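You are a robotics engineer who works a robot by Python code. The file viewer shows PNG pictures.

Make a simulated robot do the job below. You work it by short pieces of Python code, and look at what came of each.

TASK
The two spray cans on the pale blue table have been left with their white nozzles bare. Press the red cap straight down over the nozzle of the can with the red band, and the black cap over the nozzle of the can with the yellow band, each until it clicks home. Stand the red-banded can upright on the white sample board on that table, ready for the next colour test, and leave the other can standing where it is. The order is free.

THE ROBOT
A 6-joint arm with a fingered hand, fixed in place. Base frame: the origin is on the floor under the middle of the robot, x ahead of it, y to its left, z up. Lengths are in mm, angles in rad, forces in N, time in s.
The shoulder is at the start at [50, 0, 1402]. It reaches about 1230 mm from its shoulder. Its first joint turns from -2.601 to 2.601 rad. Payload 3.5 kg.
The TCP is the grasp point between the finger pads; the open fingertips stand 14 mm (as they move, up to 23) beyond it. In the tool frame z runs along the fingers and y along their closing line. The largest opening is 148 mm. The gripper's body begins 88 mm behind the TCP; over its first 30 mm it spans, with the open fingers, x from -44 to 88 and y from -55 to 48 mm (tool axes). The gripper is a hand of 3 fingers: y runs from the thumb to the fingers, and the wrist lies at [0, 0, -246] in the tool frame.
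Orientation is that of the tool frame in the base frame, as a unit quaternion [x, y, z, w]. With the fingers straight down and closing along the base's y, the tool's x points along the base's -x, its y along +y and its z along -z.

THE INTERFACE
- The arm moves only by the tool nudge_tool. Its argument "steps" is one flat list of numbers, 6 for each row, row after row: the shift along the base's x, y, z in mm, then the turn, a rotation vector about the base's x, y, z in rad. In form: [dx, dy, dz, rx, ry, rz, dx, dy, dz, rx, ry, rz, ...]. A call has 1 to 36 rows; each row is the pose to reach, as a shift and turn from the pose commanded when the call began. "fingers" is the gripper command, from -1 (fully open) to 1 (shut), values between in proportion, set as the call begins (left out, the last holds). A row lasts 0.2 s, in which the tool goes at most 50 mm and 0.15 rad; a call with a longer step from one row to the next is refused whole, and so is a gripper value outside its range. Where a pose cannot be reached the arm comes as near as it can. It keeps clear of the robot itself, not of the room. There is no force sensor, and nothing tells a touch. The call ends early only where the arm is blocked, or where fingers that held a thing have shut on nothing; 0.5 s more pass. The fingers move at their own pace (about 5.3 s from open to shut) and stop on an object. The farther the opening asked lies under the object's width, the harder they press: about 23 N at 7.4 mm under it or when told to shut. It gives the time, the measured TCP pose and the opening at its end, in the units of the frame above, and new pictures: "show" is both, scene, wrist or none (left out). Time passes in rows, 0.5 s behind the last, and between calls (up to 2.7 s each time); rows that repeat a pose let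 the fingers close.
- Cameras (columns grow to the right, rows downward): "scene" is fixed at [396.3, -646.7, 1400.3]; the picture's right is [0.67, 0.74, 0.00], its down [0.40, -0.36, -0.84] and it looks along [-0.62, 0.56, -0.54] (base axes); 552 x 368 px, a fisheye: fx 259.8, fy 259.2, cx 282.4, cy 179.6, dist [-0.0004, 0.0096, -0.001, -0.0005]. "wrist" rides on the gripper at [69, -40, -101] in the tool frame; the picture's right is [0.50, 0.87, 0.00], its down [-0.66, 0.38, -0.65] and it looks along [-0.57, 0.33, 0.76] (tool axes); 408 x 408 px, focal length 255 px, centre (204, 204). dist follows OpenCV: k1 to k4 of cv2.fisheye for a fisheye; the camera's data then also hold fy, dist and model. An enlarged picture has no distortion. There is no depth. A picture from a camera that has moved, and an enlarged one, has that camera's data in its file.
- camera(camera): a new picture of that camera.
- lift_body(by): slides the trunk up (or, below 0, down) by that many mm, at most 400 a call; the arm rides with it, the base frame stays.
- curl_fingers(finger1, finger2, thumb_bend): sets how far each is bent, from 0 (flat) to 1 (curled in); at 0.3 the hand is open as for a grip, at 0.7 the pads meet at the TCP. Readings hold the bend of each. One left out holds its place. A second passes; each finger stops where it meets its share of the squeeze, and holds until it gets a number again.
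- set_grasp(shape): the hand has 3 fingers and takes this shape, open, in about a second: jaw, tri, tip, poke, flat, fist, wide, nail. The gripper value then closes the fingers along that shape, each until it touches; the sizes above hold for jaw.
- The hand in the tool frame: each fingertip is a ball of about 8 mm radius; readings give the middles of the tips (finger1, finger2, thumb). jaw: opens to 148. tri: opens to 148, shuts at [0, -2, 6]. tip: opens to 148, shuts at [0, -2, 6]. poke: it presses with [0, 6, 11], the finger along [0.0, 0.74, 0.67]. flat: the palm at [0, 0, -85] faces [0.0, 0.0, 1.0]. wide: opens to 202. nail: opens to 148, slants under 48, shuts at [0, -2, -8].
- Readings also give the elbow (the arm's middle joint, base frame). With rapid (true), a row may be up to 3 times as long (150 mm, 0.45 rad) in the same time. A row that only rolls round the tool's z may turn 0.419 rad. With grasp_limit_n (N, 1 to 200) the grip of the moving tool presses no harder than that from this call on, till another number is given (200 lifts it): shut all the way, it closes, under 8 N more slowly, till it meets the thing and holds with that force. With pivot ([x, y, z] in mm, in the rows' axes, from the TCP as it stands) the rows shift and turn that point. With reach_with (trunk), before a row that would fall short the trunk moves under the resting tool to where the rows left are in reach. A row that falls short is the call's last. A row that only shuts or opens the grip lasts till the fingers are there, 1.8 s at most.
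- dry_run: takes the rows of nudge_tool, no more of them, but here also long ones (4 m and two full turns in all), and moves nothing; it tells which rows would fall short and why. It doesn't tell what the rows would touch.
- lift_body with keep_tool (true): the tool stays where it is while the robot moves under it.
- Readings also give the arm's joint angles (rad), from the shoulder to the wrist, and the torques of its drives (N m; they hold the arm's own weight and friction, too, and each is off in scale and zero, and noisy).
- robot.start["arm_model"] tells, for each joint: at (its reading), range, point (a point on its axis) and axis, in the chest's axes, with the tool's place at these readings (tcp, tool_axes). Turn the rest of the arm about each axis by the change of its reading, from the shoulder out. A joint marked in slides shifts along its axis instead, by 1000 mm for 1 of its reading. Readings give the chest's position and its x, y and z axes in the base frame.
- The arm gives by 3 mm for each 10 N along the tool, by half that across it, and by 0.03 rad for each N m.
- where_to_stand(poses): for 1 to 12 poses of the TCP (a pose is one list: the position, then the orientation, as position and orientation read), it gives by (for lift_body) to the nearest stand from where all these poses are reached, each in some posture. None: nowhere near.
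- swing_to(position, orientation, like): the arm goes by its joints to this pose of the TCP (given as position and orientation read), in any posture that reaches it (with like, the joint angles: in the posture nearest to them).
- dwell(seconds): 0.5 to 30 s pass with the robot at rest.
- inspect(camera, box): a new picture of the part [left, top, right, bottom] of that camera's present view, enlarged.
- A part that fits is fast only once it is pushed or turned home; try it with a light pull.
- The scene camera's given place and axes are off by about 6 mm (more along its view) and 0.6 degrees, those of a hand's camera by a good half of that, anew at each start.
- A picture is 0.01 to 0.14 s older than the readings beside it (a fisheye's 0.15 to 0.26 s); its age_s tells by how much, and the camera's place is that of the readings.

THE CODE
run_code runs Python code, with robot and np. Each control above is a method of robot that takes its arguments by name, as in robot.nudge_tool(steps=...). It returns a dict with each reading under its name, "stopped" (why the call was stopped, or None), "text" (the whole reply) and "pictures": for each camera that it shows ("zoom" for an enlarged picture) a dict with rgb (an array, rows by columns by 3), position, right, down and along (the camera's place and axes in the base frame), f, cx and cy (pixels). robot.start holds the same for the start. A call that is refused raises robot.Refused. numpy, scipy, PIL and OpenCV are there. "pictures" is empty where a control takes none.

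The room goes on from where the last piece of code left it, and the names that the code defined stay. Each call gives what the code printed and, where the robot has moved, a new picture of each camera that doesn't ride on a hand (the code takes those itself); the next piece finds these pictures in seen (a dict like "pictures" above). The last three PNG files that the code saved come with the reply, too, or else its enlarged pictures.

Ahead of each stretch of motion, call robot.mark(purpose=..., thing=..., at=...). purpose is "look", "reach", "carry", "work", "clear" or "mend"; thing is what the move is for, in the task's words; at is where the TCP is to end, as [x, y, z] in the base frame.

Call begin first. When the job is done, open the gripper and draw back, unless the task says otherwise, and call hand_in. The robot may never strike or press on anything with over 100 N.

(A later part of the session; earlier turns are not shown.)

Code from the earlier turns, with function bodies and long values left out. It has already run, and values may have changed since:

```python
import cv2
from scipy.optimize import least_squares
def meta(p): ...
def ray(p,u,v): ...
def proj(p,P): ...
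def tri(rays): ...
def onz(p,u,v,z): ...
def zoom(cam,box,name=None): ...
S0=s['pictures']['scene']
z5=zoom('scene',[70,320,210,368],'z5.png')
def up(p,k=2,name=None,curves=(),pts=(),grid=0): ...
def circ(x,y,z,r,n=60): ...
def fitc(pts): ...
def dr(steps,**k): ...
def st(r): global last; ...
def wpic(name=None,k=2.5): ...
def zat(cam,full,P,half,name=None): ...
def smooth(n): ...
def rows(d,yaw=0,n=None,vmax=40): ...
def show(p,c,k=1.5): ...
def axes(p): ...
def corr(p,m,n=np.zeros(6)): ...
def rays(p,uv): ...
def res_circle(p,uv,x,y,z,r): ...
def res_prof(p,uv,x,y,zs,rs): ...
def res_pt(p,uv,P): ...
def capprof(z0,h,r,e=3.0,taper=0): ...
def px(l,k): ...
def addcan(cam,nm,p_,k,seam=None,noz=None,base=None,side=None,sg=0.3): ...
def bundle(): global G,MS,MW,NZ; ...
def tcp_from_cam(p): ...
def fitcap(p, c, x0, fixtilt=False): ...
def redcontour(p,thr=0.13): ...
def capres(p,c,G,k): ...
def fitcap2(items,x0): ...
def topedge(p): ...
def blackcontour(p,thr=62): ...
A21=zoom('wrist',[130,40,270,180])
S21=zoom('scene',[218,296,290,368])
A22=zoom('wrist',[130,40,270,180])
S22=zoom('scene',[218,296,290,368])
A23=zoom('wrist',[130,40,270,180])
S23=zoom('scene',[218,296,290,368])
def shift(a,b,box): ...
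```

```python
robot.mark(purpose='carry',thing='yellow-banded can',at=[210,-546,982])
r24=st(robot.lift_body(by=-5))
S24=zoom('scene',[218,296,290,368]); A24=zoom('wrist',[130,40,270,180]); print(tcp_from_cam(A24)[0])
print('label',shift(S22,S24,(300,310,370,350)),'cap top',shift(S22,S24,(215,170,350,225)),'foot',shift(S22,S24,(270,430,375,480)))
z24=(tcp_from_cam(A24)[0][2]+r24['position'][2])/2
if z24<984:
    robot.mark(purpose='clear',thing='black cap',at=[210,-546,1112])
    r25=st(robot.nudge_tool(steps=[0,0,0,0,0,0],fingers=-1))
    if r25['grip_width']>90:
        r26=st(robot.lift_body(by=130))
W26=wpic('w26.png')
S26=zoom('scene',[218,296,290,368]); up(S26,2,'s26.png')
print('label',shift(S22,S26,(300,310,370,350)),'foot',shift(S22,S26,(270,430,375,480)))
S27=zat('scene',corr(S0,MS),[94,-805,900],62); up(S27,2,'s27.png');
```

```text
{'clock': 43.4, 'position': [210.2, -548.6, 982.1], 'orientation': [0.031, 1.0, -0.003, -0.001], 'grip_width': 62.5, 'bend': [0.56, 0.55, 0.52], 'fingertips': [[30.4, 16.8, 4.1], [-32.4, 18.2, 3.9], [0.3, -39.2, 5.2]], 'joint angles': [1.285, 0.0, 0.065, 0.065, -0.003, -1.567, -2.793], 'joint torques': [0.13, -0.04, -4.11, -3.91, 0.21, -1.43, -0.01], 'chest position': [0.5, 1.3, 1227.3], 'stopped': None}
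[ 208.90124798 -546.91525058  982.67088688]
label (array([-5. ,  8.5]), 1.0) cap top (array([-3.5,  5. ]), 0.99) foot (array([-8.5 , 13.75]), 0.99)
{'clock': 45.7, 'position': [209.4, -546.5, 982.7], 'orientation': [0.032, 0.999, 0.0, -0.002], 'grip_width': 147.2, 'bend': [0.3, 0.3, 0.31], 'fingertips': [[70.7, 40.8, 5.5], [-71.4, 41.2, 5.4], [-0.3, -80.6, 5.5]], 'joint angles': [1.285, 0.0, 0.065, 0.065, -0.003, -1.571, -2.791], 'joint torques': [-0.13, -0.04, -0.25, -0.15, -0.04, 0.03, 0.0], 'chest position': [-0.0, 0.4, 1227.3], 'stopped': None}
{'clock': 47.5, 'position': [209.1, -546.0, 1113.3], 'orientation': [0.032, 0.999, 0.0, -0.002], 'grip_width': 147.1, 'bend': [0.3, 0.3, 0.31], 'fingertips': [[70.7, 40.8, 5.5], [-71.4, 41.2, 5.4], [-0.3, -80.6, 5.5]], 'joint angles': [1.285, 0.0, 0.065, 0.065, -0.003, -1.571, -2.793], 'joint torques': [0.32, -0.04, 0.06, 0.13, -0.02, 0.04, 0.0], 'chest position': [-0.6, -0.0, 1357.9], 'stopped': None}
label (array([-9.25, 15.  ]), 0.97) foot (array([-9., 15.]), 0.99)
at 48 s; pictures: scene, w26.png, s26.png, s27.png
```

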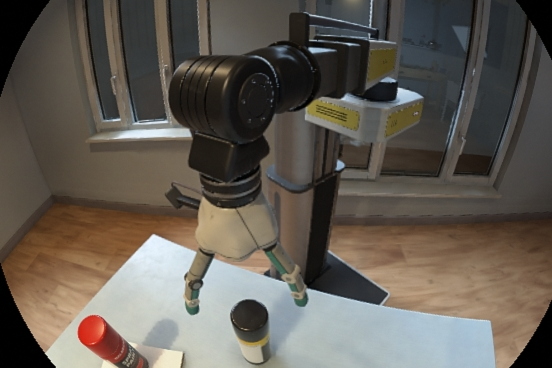

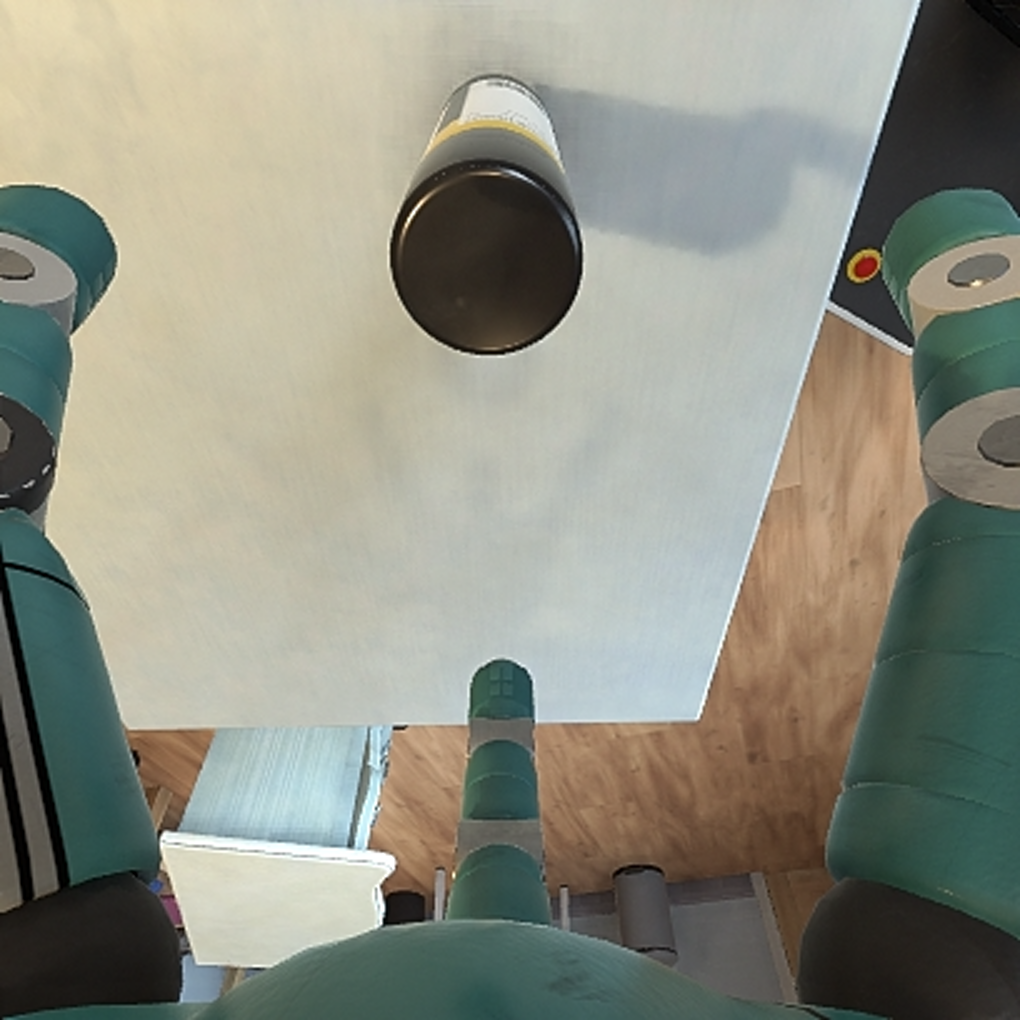

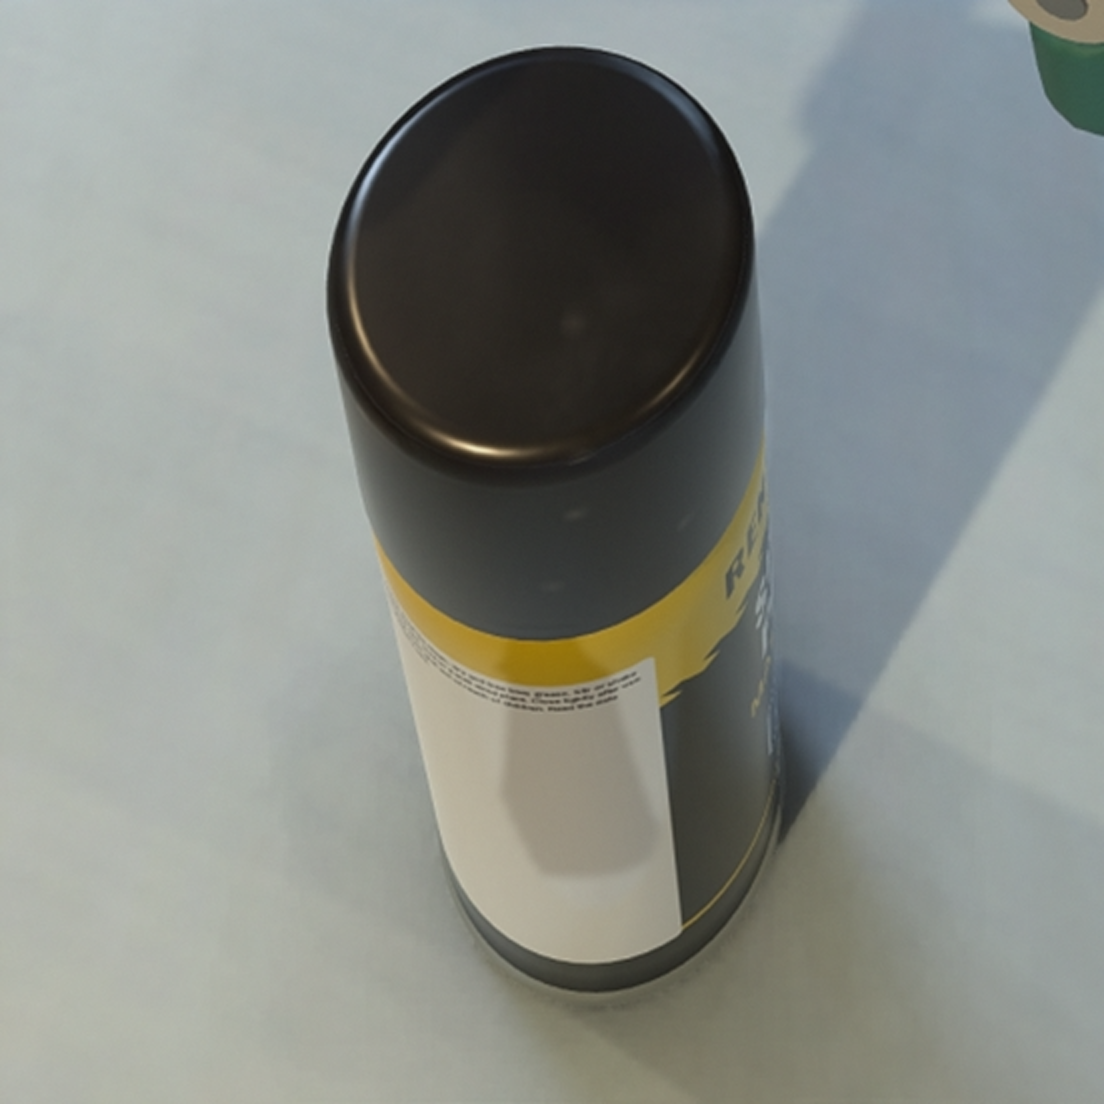

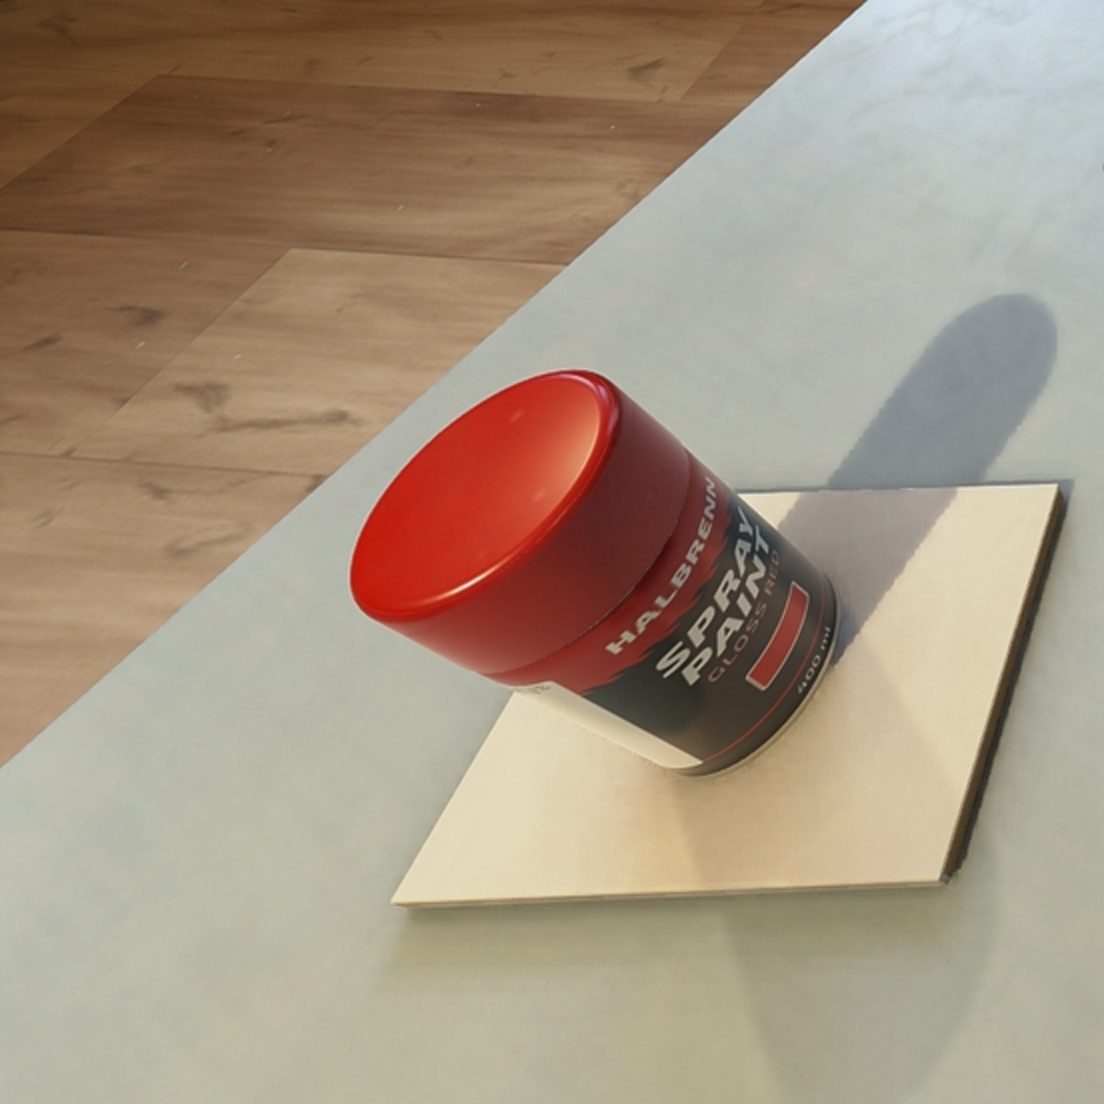

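```python
q=corr(S26,MS)
rim=px([(385,550),(430,603),(480,630),(540,641),(600,630),(660,599),(720,538),(755,470)],2)
y=least_squares(lambda x:res_circle(q,rim,x[0],x[1],G['zs']-.8,G['cr']),[211,-545]).x; print('yellow now',y,'moved',np.linalg.norm(y-[G['yx'],G['yy']]))
q=corr(S27,MS)
b=px([(700,778),(745,765),(790,725),(825,675),(840,620)],2)
y=least_squares(lambda x:res_circle(q,b,x[0],x[1],G['zt']+12,G['rb']),[94,-805]).x; print('red foot',y)
c=px([(350,570),(375,500),(430,437),(500,388),(570,369),(610,383),(660,428),(365,612),(430,653)],2)
fitcap2([(q,c)],[y[0],y[1],964])
print('board middle',np.mean([onz(corr(z5,MS),u,v,G['zt']+12) for u,v in [(250,230),(471,223),(411,427),(128,438)]],0))
```

```text
yellow now [ 211.30623721 -550.49938807] moved 5.248597119782786
red foot [  91.25704173 -808.25611767]
cap [  87.2 -811.3  960.4   -0.6    0. ] rms 1.46
board middle [  95.84461514 -803.66019951  817.40781193]
at 48 s; pictures: none, as the robot has not moved
```

Request:
hand_in()

```text
Handed in.
```

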